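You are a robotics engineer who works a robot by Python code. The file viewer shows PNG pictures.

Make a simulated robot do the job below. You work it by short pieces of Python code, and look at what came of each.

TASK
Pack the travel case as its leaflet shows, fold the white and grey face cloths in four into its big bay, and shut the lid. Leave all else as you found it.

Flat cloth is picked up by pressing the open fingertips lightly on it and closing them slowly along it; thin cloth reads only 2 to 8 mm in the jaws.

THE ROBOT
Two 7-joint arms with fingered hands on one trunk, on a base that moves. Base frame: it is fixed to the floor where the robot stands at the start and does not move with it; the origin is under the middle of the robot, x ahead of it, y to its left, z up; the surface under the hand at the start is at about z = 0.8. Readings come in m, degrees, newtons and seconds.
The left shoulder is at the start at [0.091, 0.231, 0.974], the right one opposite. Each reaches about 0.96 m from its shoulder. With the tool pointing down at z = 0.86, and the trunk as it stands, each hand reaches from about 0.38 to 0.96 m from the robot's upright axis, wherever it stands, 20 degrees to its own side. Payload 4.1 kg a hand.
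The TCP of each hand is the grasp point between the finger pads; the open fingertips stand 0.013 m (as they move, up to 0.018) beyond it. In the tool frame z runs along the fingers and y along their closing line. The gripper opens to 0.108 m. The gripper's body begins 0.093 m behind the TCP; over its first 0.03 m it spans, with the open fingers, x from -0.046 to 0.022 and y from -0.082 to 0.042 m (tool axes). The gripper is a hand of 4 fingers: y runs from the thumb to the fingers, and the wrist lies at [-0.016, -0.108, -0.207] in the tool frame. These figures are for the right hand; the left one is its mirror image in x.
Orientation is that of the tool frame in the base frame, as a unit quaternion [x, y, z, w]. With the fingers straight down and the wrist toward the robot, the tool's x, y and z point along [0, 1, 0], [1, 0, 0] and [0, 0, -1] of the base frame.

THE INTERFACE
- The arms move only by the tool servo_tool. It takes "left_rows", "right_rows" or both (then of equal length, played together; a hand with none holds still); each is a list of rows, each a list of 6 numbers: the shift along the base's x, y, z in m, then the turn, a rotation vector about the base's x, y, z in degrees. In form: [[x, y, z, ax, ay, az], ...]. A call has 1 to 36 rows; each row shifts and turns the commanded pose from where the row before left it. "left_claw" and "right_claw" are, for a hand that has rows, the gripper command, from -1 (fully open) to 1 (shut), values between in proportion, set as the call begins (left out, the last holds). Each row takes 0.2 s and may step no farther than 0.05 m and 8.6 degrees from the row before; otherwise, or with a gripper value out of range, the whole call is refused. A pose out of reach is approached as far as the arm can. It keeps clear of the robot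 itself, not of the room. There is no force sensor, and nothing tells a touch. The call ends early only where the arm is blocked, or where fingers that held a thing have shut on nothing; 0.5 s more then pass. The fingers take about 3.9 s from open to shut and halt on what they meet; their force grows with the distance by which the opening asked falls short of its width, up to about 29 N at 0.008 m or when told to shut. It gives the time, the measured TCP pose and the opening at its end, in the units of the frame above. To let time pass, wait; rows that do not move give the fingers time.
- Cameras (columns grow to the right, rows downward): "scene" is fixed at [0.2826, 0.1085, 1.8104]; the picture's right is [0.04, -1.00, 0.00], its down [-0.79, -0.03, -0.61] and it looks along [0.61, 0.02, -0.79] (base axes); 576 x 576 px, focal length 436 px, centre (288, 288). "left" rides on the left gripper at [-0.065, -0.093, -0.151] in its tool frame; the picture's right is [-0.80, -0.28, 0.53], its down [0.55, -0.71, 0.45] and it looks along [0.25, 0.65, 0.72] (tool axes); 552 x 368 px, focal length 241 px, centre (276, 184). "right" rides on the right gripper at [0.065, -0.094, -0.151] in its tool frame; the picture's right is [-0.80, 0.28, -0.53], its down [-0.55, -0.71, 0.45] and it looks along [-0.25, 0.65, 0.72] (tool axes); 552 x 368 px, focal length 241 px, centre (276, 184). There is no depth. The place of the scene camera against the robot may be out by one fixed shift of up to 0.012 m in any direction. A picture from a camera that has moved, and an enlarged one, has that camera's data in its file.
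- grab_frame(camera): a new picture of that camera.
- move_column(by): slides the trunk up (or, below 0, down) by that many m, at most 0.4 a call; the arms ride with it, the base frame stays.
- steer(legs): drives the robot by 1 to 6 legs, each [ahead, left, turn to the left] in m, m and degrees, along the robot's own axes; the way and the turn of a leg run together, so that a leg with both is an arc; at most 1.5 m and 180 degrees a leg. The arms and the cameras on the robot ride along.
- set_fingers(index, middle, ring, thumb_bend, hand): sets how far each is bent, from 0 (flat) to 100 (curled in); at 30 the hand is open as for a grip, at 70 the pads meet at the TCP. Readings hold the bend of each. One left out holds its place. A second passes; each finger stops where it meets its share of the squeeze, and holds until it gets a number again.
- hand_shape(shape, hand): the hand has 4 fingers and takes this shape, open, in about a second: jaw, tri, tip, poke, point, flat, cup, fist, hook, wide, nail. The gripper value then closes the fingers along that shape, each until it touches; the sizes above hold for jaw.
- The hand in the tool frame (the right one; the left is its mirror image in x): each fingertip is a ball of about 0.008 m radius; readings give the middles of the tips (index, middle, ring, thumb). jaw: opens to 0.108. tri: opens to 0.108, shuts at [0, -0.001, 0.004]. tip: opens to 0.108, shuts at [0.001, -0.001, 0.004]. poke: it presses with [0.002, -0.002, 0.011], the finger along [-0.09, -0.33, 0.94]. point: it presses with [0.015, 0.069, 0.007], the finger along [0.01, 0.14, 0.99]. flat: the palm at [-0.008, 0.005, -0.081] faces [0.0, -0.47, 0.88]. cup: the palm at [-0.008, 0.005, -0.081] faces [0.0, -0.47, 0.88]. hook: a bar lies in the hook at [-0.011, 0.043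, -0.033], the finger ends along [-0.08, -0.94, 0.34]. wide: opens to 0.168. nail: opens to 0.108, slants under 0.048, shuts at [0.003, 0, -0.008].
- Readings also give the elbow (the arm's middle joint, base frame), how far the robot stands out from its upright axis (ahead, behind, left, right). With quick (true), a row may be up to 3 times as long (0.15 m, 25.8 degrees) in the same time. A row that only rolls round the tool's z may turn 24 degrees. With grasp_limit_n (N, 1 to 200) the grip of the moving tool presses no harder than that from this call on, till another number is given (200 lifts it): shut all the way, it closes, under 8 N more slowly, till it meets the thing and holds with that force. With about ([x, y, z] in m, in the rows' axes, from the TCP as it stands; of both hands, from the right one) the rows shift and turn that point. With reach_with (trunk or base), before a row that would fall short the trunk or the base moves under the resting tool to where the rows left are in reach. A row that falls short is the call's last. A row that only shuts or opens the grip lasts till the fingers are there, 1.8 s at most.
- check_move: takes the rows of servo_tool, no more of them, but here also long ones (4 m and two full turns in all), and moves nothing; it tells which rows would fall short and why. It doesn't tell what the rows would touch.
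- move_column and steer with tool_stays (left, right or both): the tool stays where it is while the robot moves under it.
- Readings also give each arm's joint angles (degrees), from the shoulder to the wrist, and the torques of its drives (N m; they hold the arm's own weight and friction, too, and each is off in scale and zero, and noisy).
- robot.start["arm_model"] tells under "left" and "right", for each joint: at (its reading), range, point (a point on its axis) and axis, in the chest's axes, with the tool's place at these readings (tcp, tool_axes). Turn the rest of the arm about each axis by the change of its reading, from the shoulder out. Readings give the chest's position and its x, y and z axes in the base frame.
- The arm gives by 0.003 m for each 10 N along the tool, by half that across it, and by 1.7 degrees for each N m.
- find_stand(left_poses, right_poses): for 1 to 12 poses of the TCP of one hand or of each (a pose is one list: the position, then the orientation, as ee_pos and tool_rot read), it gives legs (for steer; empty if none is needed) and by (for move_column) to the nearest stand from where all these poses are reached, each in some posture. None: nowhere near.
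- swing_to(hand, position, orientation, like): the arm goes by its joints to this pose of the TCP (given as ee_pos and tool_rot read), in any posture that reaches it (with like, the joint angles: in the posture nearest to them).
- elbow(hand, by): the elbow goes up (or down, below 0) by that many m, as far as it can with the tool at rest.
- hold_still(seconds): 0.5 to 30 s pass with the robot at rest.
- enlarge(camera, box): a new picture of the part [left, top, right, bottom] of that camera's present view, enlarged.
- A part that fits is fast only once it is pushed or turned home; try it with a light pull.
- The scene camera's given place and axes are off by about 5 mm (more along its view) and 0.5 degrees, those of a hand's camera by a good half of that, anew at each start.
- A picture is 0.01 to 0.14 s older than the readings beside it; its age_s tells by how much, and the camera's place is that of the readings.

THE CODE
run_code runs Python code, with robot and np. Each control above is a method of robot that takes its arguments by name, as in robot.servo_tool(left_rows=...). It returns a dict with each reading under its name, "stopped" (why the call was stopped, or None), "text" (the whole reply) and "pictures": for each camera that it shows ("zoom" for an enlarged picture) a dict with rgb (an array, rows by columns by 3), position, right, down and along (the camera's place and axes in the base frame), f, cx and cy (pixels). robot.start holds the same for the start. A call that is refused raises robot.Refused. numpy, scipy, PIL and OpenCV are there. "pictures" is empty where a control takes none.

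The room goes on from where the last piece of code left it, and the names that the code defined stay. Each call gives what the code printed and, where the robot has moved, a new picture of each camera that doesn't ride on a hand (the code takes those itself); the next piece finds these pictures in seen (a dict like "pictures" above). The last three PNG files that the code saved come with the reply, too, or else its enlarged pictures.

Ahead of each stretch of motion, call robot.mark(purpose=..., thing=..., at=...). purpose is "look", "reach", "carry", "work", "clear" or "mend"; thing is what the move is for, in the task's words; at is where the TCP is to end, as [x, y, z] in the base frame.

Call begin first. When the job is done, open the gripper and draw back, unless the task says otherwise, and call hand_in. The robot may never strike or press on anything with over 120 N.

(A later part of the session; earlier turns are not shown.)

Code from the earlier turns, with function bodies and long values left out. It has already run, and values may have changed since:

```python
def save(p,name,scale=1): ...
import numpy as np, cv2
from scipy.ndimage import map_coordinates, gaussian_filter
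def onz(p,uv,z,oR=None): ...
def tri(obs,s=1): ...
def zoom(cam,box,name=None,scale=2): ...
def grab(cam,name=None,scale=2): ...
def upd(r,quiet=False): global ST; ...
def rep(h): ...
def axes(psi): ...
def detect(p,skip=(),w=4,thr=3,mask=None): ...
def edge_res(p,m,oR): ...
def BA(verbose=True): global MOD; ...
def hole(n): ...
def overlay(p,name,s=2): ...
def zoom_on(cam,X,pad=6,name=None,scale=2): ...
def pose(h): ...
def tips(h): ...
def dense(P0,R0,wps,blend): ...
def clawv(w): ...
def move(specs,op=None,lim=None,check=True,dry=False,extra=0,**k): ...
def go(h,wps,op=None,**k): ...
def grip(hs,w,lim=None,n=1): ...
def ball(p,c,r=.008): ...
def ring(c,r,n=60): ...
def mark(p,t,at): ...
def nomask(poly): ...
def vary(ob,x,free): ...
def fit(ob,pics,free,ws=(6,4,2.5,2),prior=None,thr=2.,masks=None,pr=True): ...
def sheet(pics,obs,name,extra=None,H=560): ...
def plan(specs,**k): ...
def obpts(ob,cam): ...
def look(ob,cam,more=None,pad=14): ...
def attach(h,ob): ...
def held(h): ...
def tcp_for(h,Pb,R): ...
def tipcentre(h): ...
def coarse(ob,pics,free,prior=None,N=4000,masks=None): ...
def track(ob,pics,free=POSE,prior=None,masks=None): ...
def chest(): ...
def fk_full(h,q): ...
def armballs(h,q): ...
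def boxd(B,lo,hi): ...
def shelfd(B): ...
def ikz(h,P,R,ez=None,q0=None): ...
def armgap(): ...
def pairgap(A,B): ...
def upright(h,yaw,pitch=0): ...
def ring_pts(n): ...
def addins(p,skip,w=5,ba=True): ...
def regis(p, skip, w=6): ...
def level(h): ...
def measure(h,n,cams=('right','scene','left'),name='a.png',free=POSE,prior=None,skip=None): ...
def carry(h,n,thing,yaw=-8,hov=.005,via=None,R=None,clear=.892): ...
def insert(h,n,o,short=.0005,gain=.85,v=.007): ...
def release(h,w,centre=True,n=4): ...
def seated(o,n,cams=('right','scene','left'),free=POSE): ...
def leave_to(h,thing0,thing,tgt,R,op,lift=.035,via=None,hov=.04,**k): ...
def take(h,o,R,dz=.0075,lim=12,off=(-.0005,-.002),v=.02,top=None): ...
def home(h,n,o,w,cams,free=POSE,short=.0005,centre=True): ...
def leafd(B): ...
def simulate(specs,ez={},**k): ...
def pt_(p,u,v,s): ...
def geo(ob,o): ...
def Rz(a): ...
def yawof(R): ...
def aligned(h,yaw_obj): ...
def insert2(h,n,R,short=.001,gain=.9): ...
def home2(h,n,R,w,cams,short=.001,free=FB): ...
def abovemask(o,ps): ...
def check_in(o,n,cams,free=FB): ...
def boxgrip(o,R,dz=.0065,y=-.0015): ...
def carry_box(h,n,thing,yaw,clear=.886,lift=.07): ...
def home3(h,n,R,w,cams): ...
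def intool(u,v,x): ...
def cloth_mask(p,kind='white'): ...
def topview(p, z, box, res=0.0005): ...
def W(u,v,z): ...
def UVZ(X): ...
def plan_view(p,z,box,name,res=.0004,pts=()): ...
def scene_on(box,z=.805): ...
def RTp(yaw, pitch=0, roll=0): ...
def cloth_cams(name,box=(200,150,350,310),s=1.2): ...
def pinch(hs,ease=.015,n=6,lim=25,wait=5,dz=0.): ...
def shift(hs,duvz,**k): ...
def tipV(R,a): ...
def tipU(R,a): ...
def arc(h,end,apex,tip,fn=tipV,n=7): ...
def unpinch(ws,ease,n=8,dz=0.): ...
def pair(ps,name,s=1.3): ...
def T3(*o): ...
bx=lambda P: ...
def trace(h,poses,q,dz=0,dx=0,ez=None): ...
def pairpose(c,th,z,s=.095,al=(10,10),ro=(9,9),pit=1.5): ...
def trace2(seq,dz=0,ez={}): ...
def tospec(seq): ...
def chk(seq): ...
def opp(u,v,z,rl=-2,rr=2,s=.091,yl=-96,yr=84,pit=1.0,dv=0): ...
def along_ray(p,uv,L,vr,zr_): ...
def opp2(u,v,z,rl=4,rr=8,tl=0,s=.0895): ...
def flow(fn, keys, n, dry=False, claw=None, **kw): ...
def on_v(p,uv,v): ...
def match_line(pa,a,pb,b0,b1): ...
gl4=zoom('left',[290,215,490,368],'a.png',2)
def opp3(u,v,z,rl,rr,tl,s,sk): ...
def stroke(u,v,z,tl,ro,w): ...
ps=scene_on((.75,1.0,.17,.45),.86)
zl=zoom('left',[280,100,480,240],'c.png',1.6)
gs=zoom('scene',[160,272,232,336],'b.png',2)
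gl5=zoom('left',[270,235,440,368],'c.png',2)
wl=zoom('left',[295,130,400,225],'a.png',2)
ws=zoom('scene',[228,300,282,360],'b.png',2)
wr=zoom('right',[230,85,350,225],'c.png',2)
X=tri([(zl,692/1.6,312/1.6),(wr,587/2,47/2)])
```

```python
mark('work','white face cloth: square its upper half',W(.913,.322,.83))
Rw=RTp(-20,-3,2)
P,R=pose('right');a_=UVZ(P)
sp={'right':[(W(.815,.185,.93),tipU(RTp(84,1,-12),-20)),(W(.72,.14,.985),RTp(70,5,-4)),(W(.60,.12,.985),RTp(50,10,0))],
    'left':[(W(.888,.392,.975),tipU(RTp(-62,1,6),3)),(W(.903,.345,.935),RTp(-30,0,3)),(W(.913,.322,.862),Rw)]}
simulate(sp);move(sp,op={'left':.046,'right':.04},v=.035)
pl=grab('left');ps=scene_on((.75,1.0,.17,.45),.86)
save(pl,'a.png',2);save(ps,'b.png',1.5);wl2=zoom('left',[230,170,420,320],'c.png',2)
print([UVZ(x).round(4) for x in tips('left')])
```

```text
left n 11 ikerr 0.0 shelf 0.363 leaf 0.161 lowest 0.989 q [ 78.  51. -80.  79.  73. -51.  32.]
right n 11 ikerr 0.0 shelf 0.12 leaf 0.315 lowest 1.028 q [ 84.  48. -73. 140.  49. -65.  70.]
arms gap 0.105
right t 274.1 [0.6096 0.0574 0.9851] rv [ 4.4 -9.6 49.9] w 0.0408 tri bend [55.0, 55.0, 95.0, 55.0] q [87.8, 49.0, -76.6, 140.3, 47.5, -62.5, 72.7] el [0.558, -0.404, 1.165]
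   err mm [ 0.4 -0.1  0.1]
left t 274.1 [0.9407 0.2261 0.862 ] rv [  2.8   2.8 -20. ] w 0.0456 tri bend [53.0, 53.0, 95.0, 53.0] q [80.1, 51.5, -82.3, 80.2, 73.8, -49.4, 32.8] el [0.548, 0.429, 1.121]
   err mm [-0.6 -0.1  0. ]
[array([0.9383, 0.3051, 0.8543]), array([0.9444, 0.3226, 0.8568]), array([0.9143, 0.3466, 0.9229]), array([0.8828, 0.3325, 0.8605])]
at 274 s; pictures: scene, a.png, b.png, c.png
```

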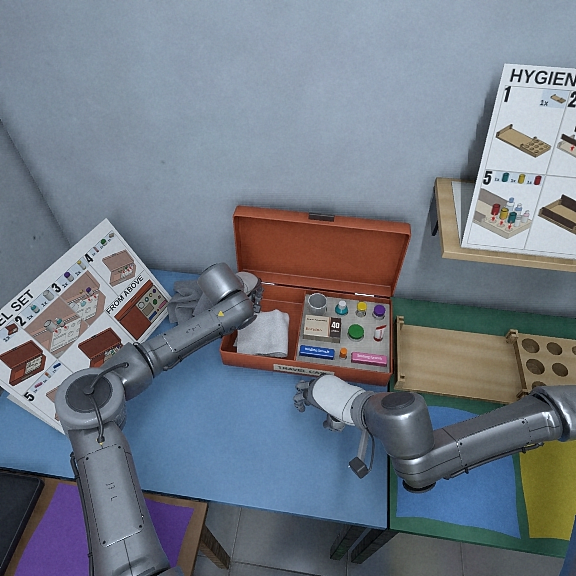

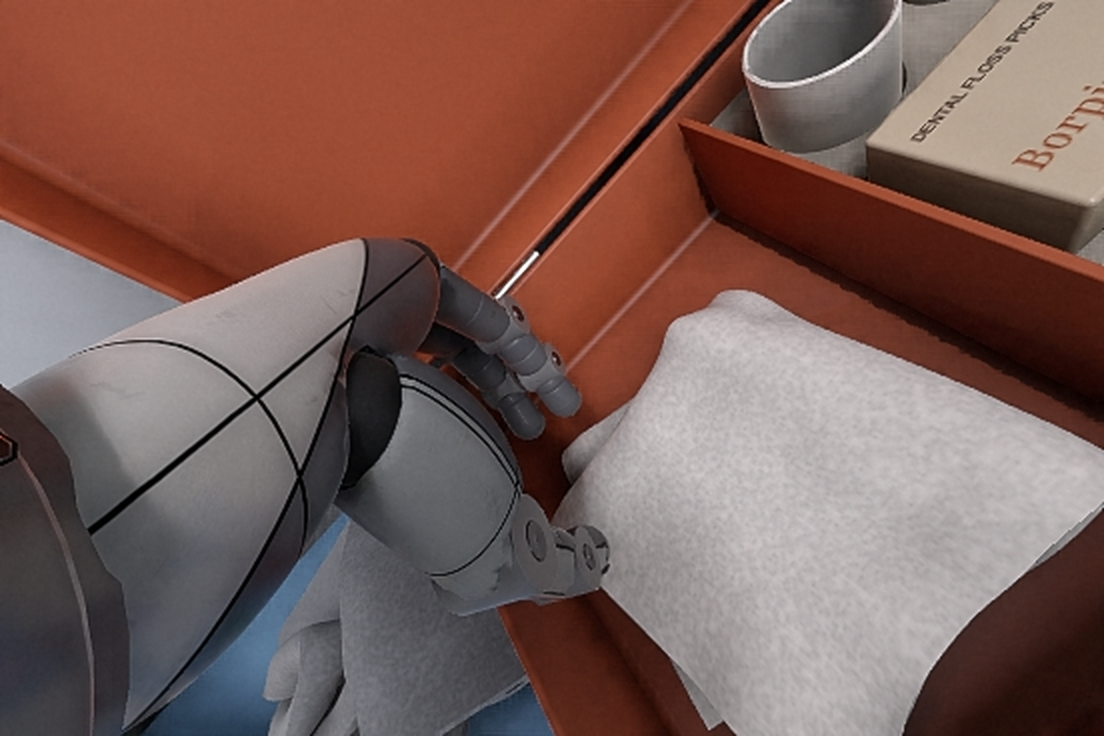

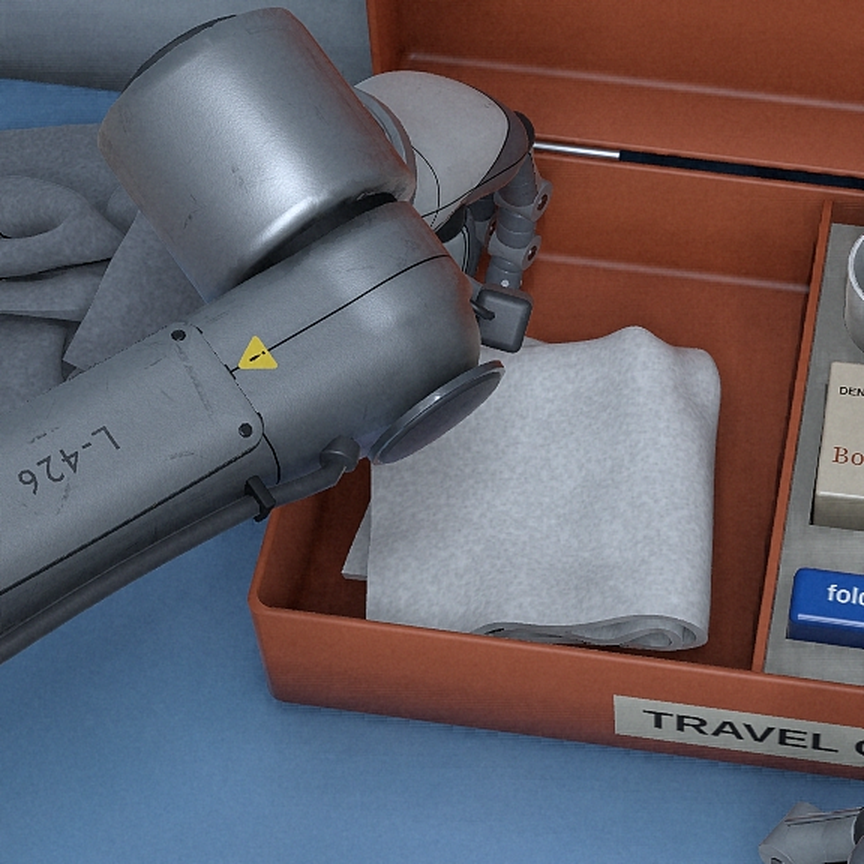

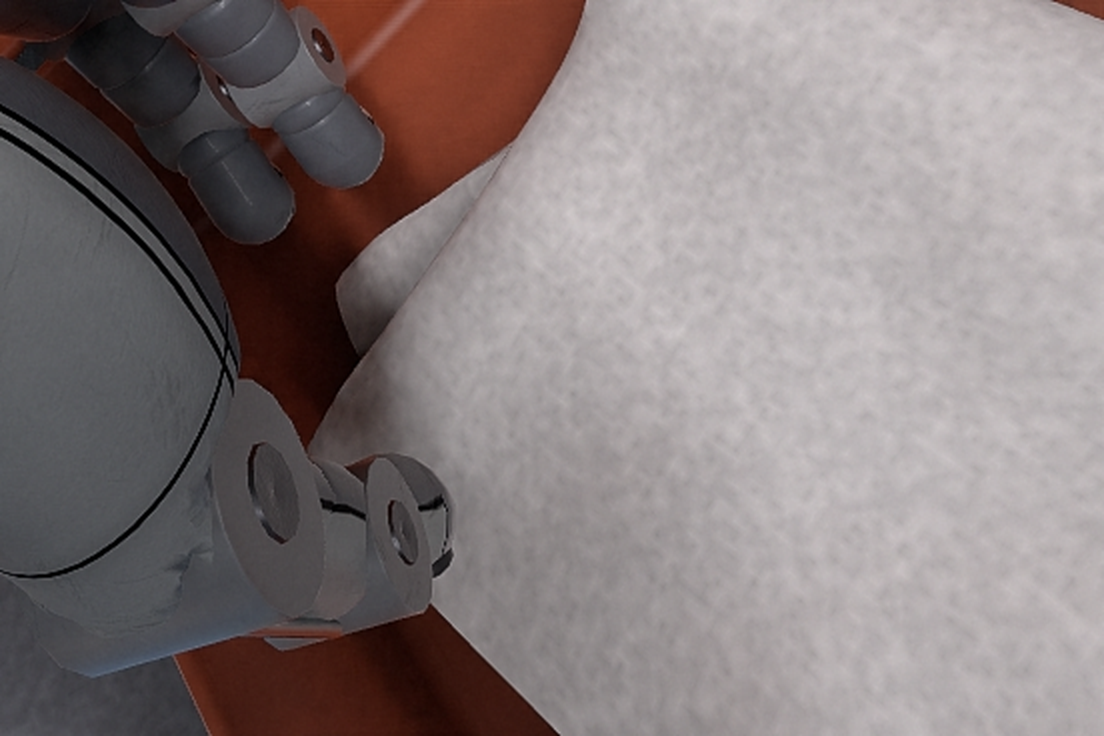

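```python
move({'left':[(W(.9145,.320,.8305),RTp(-20,-3,0))]},v=.012)
print([UVZ(x).round(4) for x in tips('left')])
pinch(['left'],ease=-.012,n=7,lim=14,wait=4)
pl=grab('left');ps=scene_on((.75,1.0,.17,.45),.86)
save(pl,'a.png',2);save(ps,'b.png',1.5);wl2=zoom('left',[230,170,420,320],'c.png',2)
```

```text
left t 275.4 [0.9429 0.2237 0.8303] rv [  0.4   3.  -19.6] w 0.0456 tri bend [53.0, 53.0, 95.0, 53.0] q [77.2, 49.9, -81.7, 77.8, 73.7, -46.5, 32.4] el [0.55, 0.426, 1.1]
   err mm [ 0.3 -0.3 -0.2]
[array([0.9425, 0.3027, 0.8239]), array([0.9468, 0.3205, 0.8248]), array([0.917 , 0.3469, 0.8902]), array([0.8852, 0.33  , 0.8285])]
left t 278.8 [0.932  0.2281 0.8303] rv [  0.4   3.  -19.6] w 0.0 tri bend [70.0, 70.0, 100.0, 69.0] q [76.5, 51.8, -81.6, 81.0, 72.2, -46.6, 34.2] el [0.543, 0.437, 1.101]
   uvz [0.9035 0.323  0.8303] [[-0.0114, 0.0029, 0.0043], [0.007, 0.0052, 0.005], [0.027, -0.0059, -0.0698], [0.0003, -0.0142, 0.0038]]
at 279 s; pictures: scene, a.png, b.png, c.png
```

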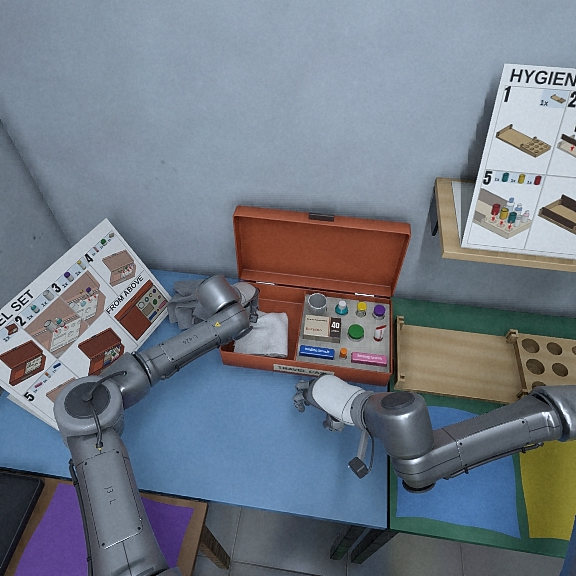

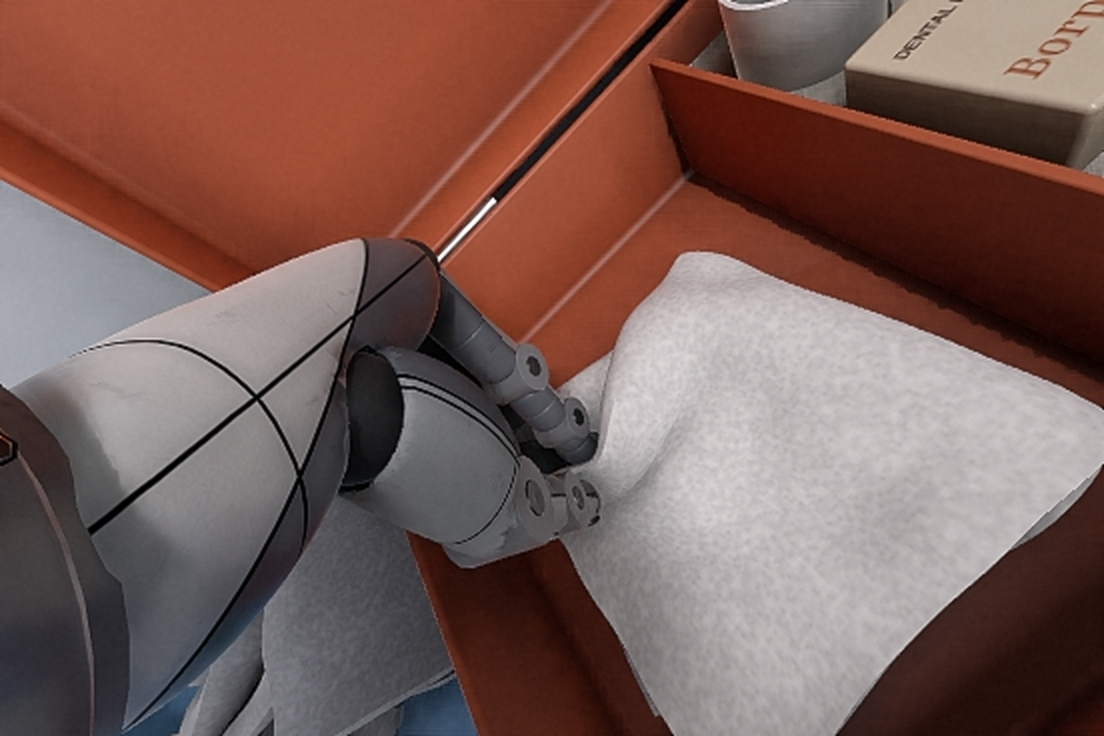

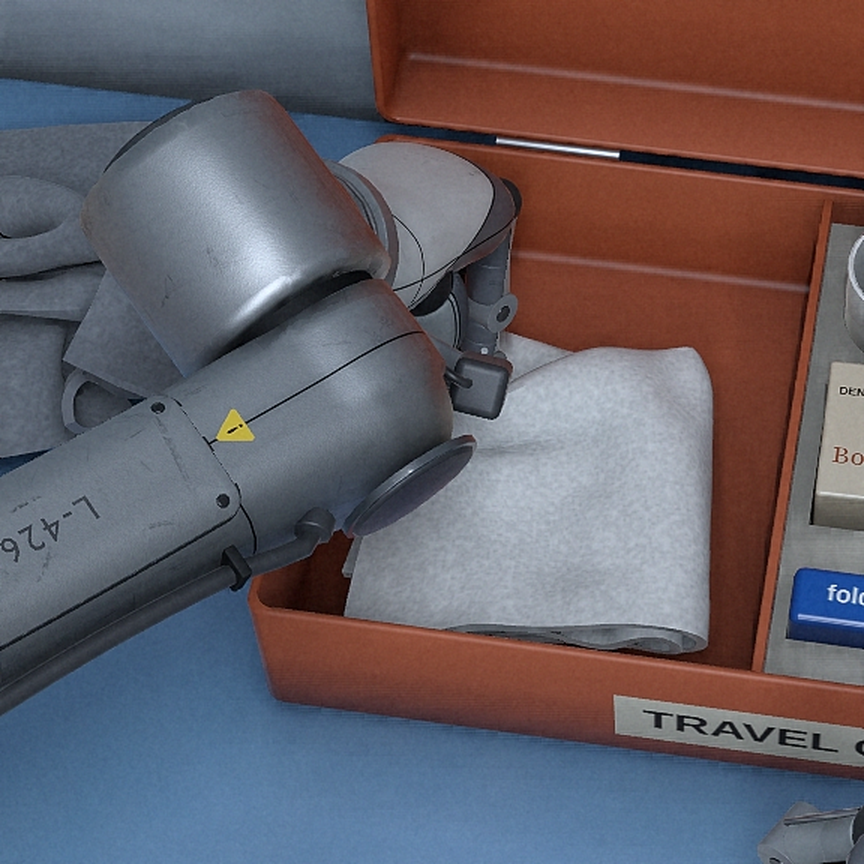

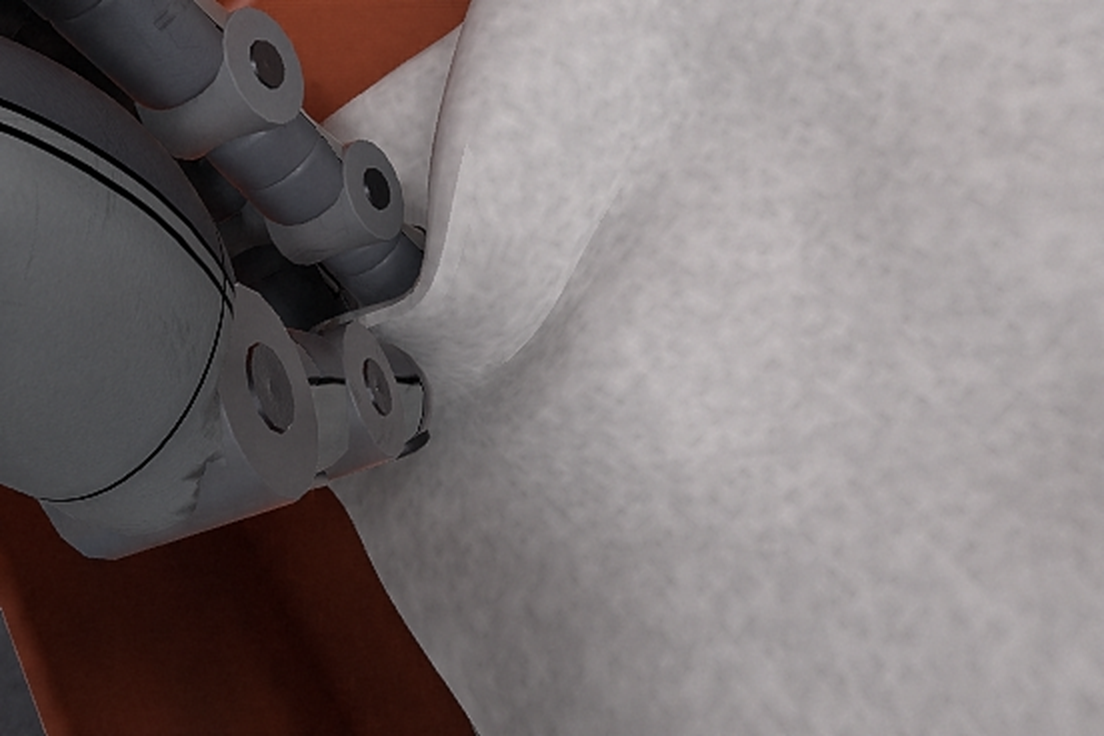

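```python
move({'left':[(W(.908,.322,.848),RTp(-21,-2,0)),(W(.922,.318,.855),RTp(-24,0,0)),(W(.934,.315,.852),RTp(-26,2,0))]},v=.008)
pl=grab('left');ps=scene_on((.75,1.0,.17,.45),.86)
save(pl,'a.png',2);save(ps,'b.png',1.5);pr=zoom('right',[200,0,420,150],'c.png',2)
```

```text
left t 280.9 [0.9622 0.2169 0.8518] rv [ -0.7  -2.  -26. ] w 0.0 tri bend [70.0, 70.0, 100.0, 68.0] q [77.0, 49.6, -78.6, 75.3, 77.4, -42.4, 21.9] el [0.55, 0.425, 1.1]
   err mm [ 0.7 -0.1 -0.2]
at 281 s; pictures: scene, a.png, b.png, c.png
```

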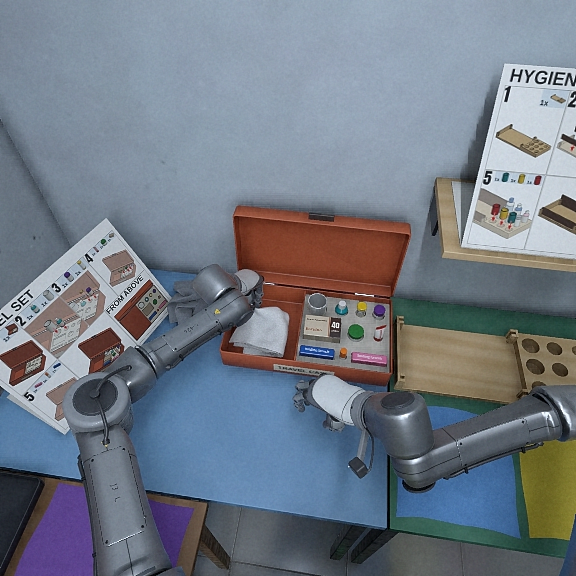

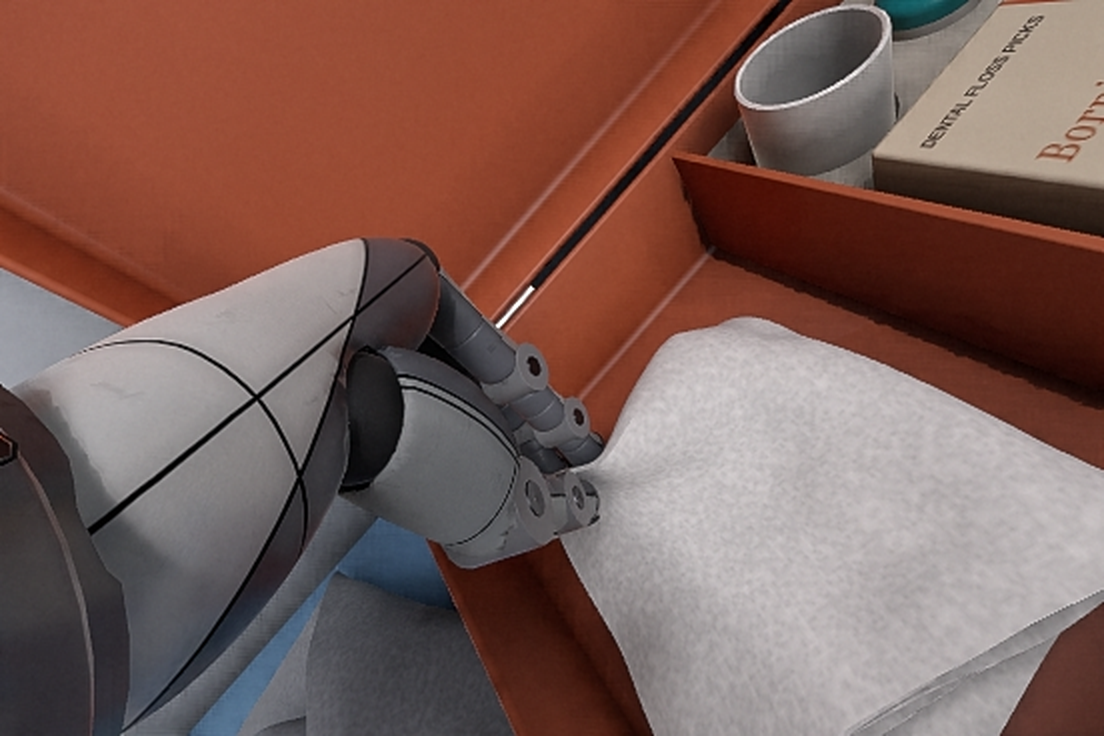

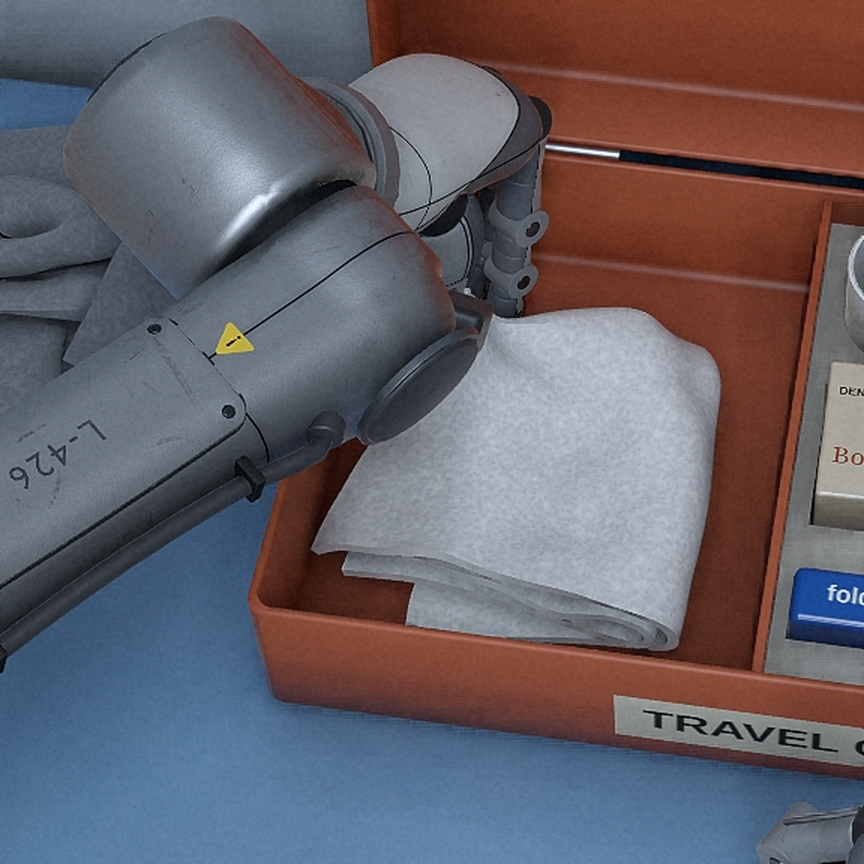

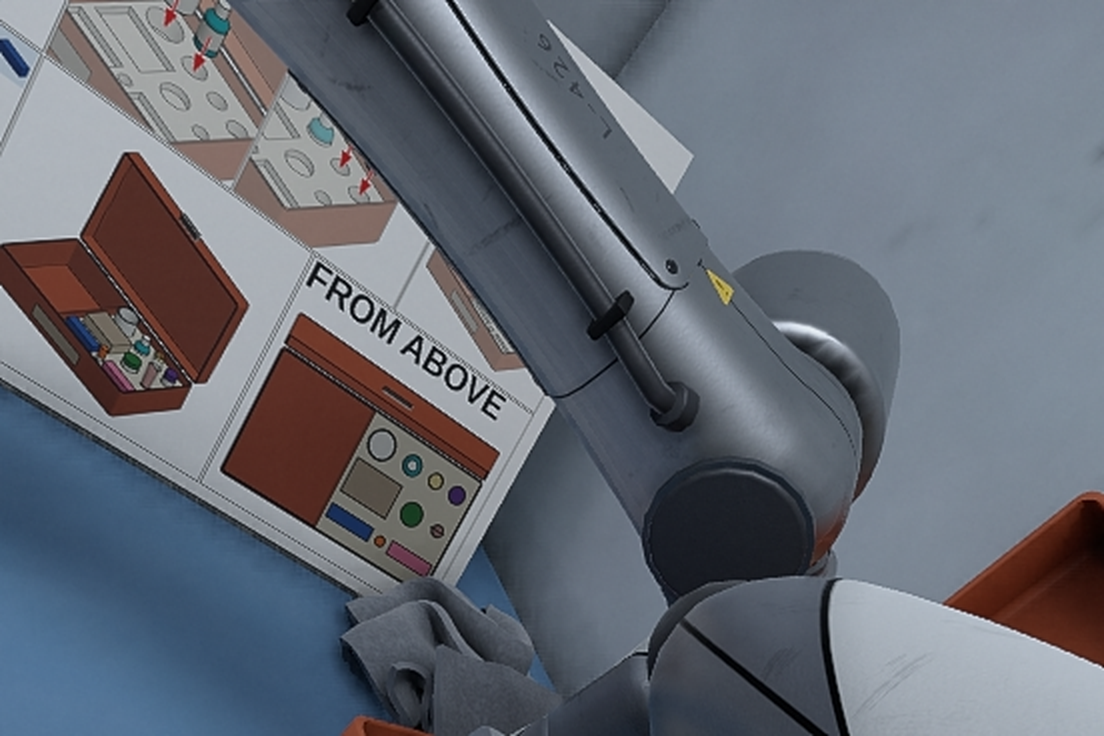

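```python
ws=zoom('scene',[224,318,294,366],'a.png',2)
wl=zoom('left',[310,250,552,368],'b.png',2)
plan_view(ws,.81,(.77,.90,.18,.38),'c.png',res=.0002)
```

```text
at 281 s; pictures: a.png, b.png, c.png
```

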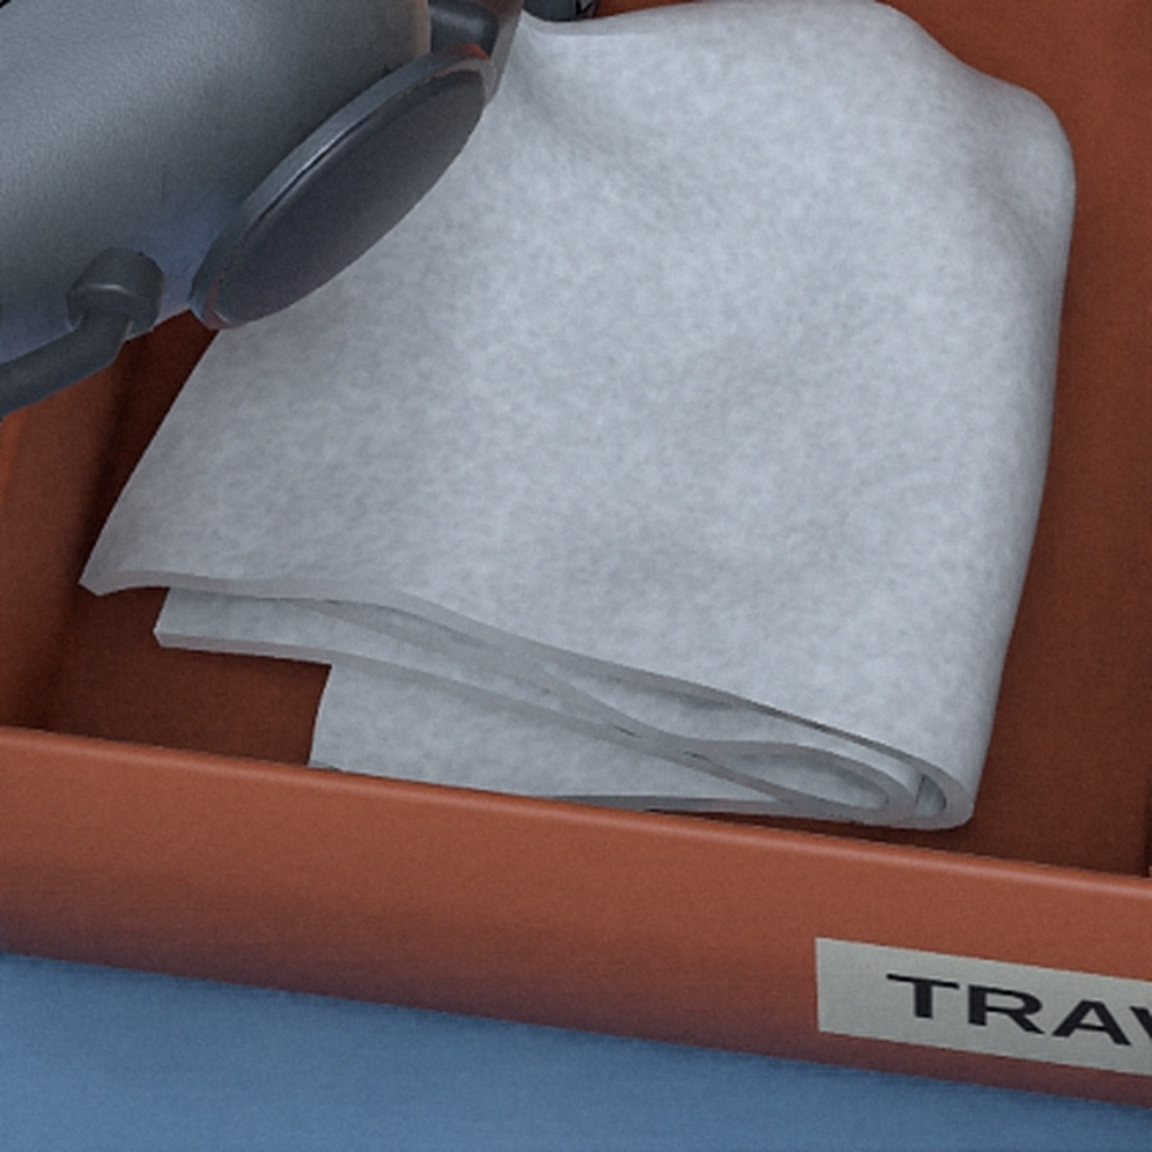

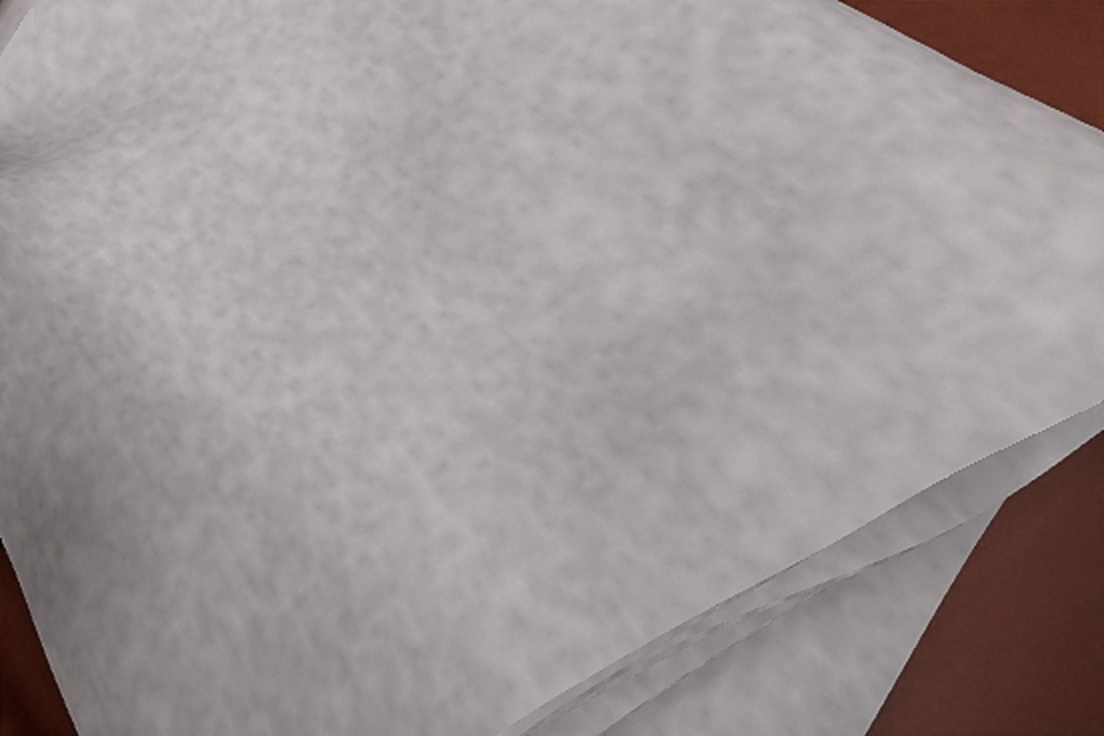

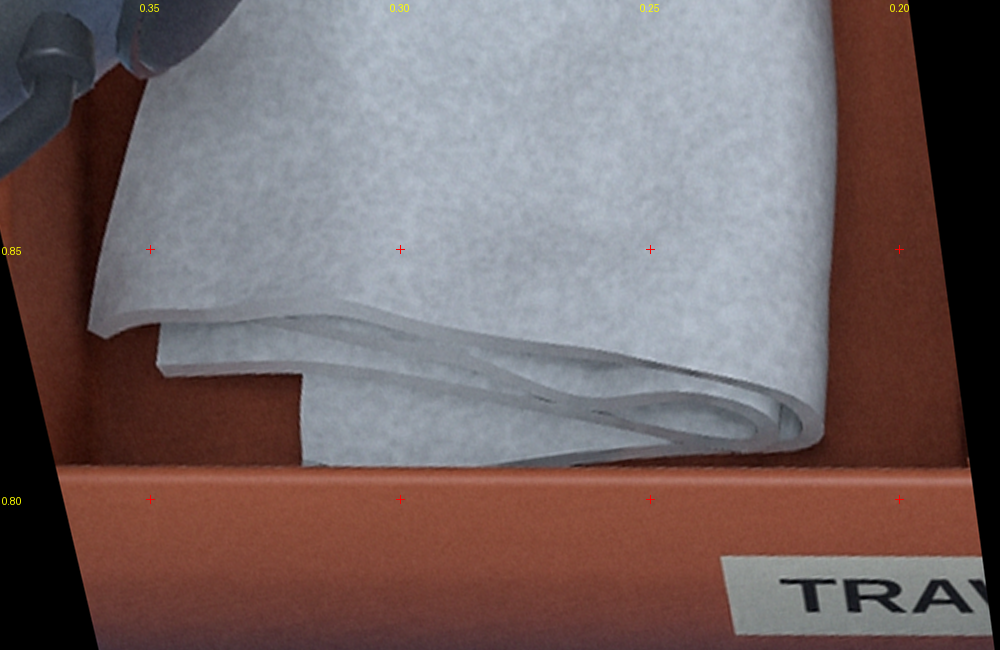

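```python
move({'left':[(W(.921,.314,.846),RTp(-22,0,0))]},v=.005)
mark('clear','white face cloth',W(.90,.33,.91))
y_=pose('left')[1][:,1]
rows=[[float(x) for x in np.r_[-y_[:2]*.0003,.0004,0,0,0]]]*7+[[0]*6]
r=robot.servo_tool(left_rows=rows,left_claw=clawv(.036));upd(r);print(r['stopped']);rep('left')
pl=grab('left');ps=scene_on((.75,1.0,.17,.45),.86)
save(pl,'a.png',2);save(ps,'b.png',1.5)
```

```text
left t 282.4 [0.9487 0.2175 0.8459] rv [  0.1  -0.2 -22.4] w 0.0 tri bend [70.0, 70.0, 100.0, 68.0] q [77.0, 50.6, -80.7, 78.9, 72.8, -44.0, 30.5] el [0.547, 0.43, 1.104]
   err mm [ 0.2  0.1 -0.1]
None
left t 284.8 [0.9462 0.2186 0.8485] rv [  0.1  -0.2 -22.4] w 0.036 tri bend [57.0, 57.0, 95.0, 57.0] q [77.0, 51.2, -80.6, 79.7, 72.7, -44.2, 30.8] el [0.545, 0.433, 1.106]
at 285 s; pictures: scene, a.png, b.png
```

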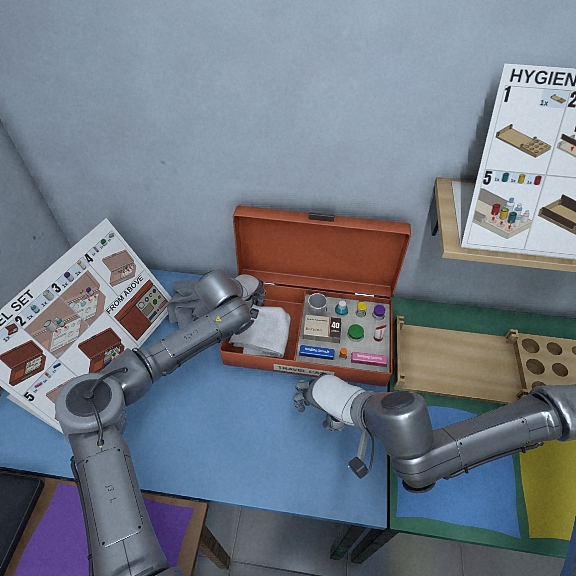

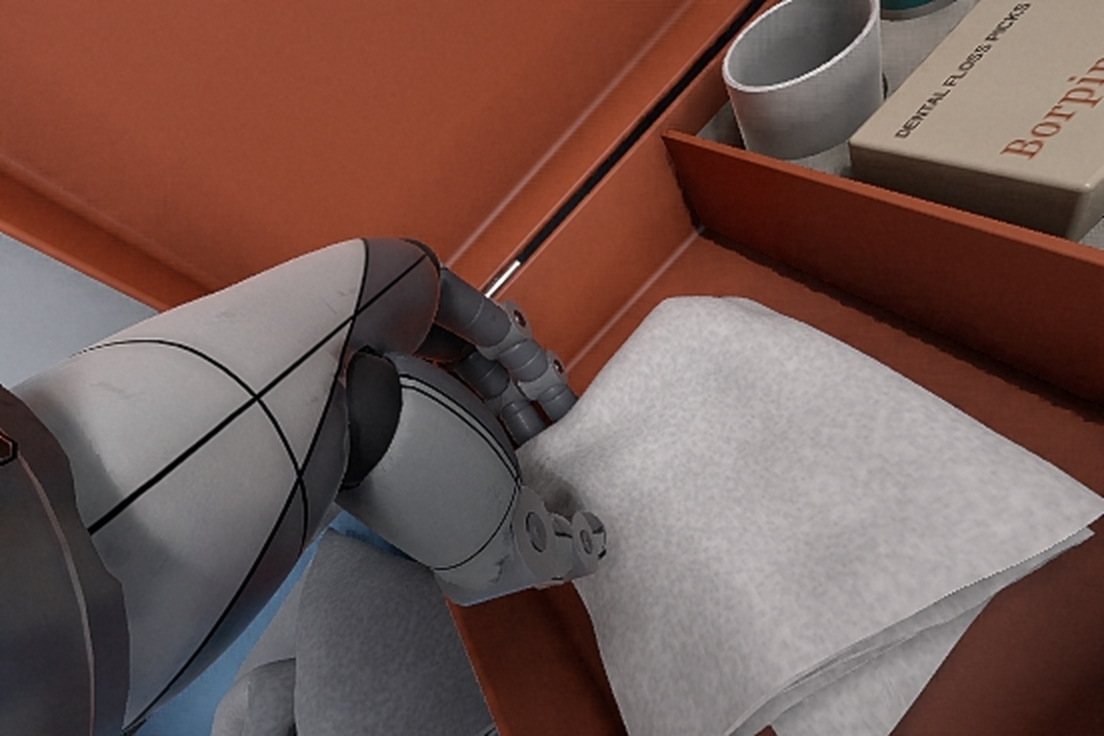

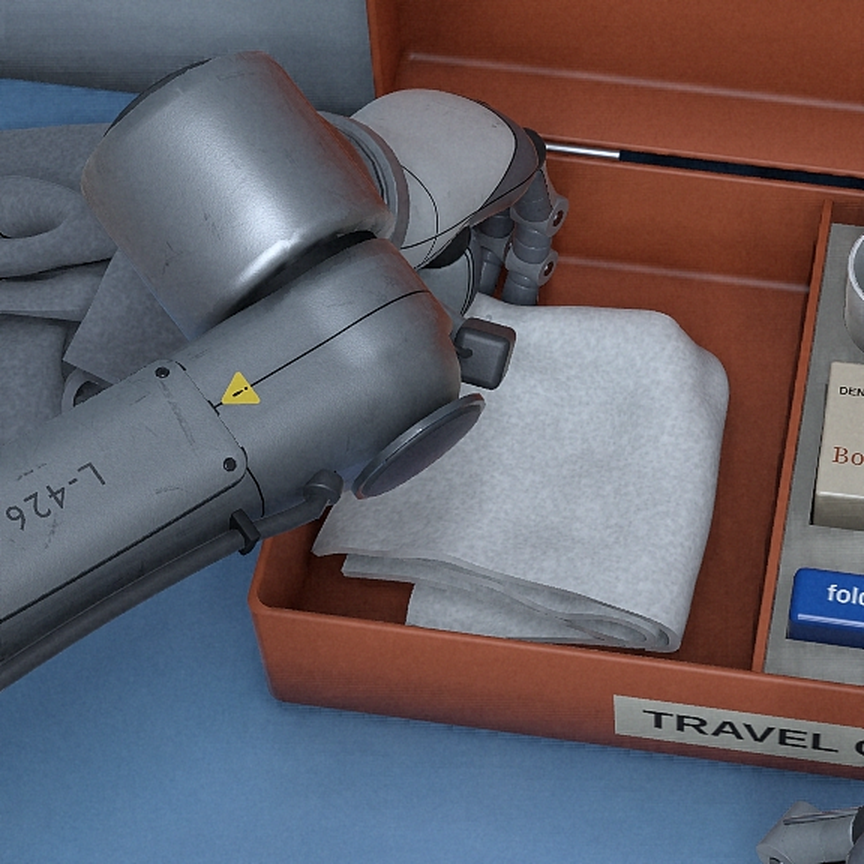

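```python
rows=[[0,0,.0008,0,0,0]]*6+[[float(x) for x in np.r_[W(.0005,0,.008),0,0,0]]]*3+[[float(x) for x in np.r_[W(-.006,-.001,.012),0,0,0]]]*2
r=robot.servo_tool(left_rows=rows,left_claw=clawv(.072));upd(r);print(r['stopped']);rep('left')
pl=grab('left');ps=scene_on((.75,1.0,.17,.45),.86)
save(pl,'a.png',2);save(ps,'b.png',1.5);plan_view(pl,.815,(.76,1.0,.17,.39),'c.png',res=.0003)
```

```text
None
left t 288.2 [0.9356 0.2173 0.9018] rv [  0.   -0.3 -22.4] w 0.0717 tri bend [44.0, 44.0, 95.0, 43.0] q [80.2, 54.3, -78.5, 84.1, 74.7, -48.9, 31.5] el [0.539, 0.444, 1.133]
at 288 s; pictures: scene, a.png, b.png, c.png
```

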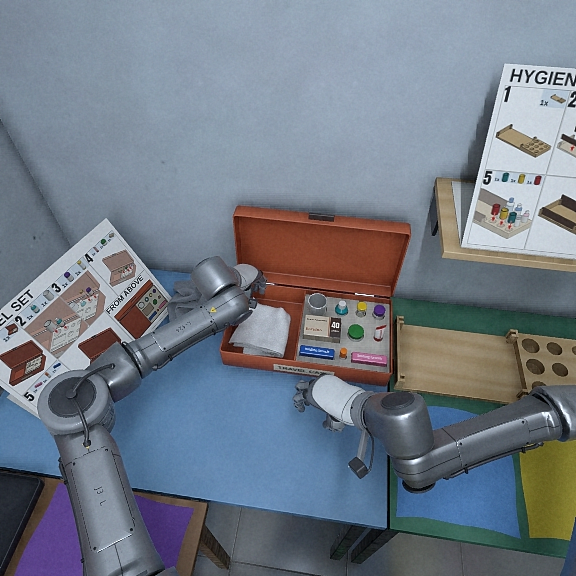

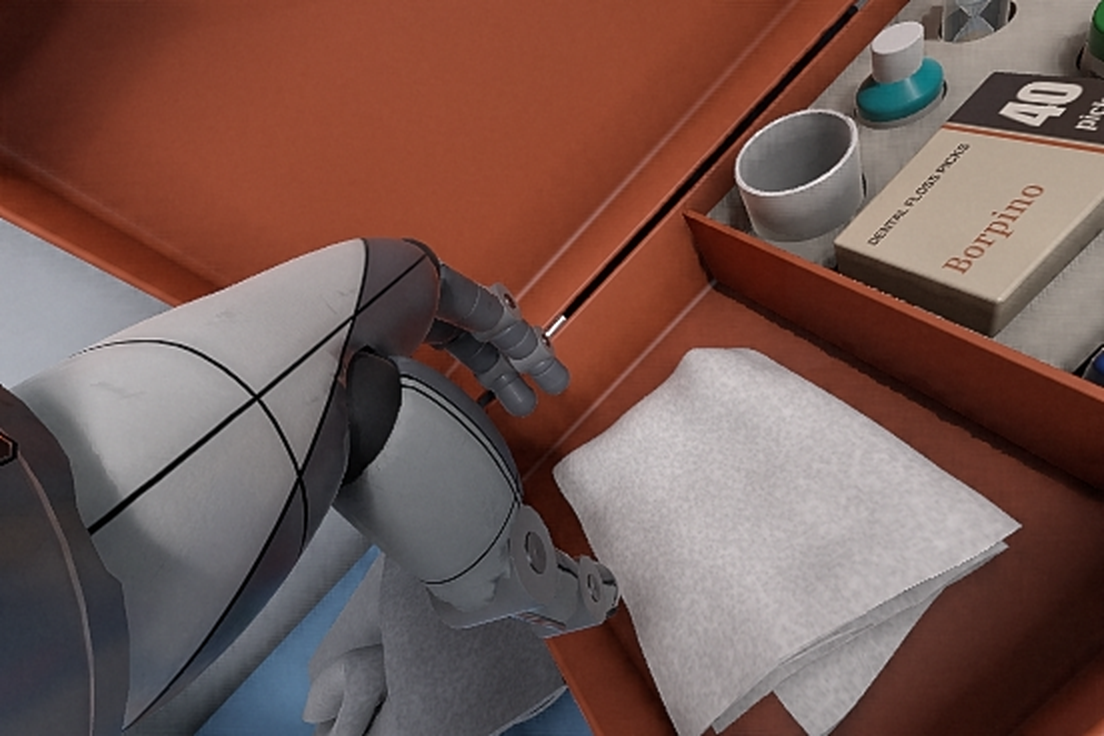

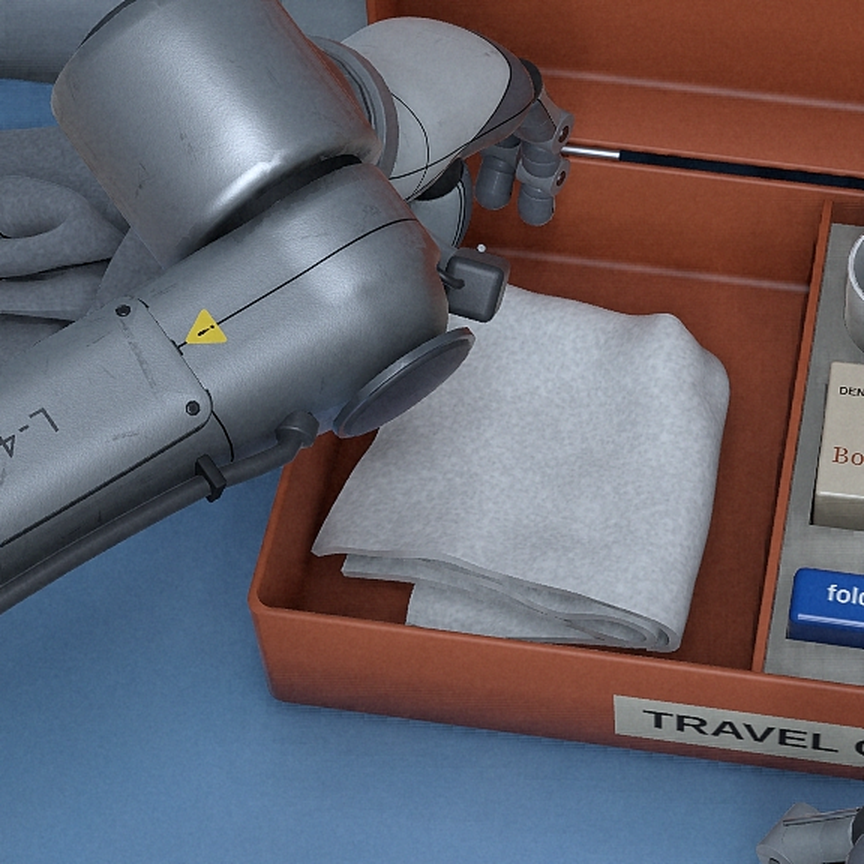

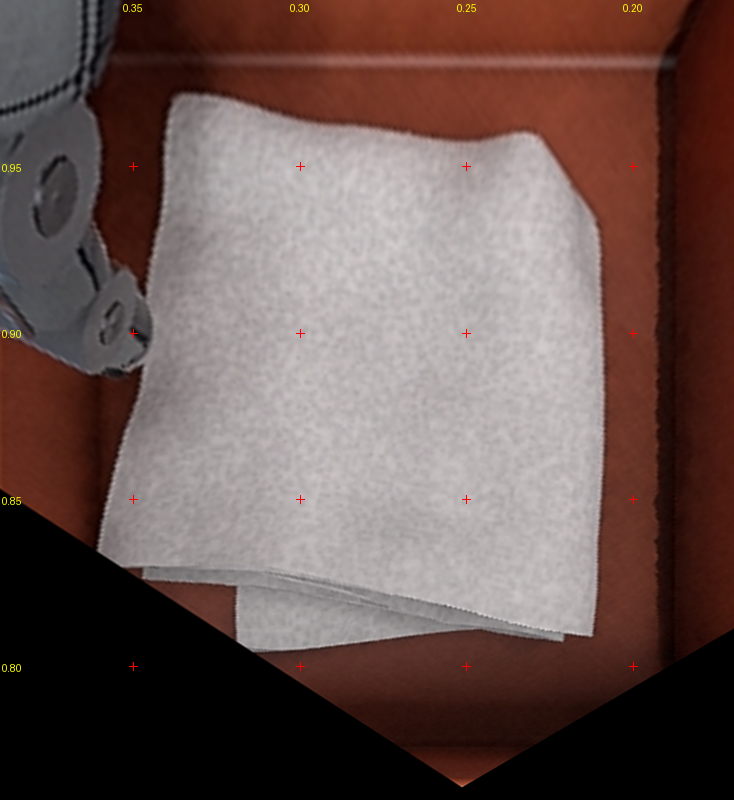

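```python
wl=zoom('left',[320,255,520,368],'a.png',2)
ws=zoom('scene',[224,322,294,366],'b.png',2)
from scipy.ndimage import uniform_filter
def sweep(pics,box,zs,res=.0005,win=15):
    # height map by matching the felt's grain between pictures
    best=None;S=[]
    for z in zs:
        ims=[]
        for p in pics:
            g=topview(p,z,box,res).astype(float).mean(2);g=gaussian_filter(g,1)-gaussian_filter(g,5);ims.append(g)
        s=0;n=0
        for i in range(len(ims)):
            for j in range(i):
                s=s+uniform_filter(ims[i]*ims[j],win)/np.sqrt(uniform_filter(ims[i]**2,win)*uniform_filter(ims[j]**2,win)+1e-6);n+=1
        S.append(s/n)
    S=np.array(S);return np.array(zs)[S.argmax(0)],S.max(0)
def hprint(Z,C,box,us,vs,res=.0005):
    print('   v   ',' '.join('%7.3f'%v for v in vs))
    for u in us: print('u %.3f'%u,' '.join(('%7.4f'%Z[i,j] if C[i,j]>.45 else '   --  ') for i,j in[(int((box[1]-u)/res),int((box[3]-v)/res)) for v in vs]))
bx_=(.80,.90,.26,.37);Z,C=sweep([wl,ws],bx_,np.arange(.804,.836,.0005),win=25)
hprint(Z,C,bx_,np.arange(.89,.805,-.01),np.arange(.35,.27,-.01))
```

```text
v      0.350   0.340   0.330   0.320   0.310   0.300   0.290   0.280
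u 0.890    --      --      --      --    0.8250  0.8245  0.8240  0.8235
u 0.880  0.8345    --      --    0.8250  0.8245  0.8245  0.8240  0.8240
u 0.870  0.8045    --    0.8250  0.8250  0.8245  0.8245  0.8245  0.8240
u 0.860  0.8240  0.8240  0.8245  0.8245  0.8245  0.8245  0.8240  0.8235
u 0.850  0.8275  0.8235  0.8240  0.8245  0.8250  0.8250  0.8245  0.8245
u 0.840  0.8255  0.8240  0.8245  0.8260  0.8265  0.8265  0.8260  0.8260
u 0.830  0.8170  0.8065  0.8090  0.8100  0.8040  0.8290  0.8285  0.8285
u 0.820  0.8095  0.8040  0.8090  0.8100  0.8155    --    0.8285  0.8130
u 0.810  0.8235  0.8240    --    0.8135  0.8140  0.8125  0.8110  0.8095
at 288 s; pictures: a.png, b.png
```

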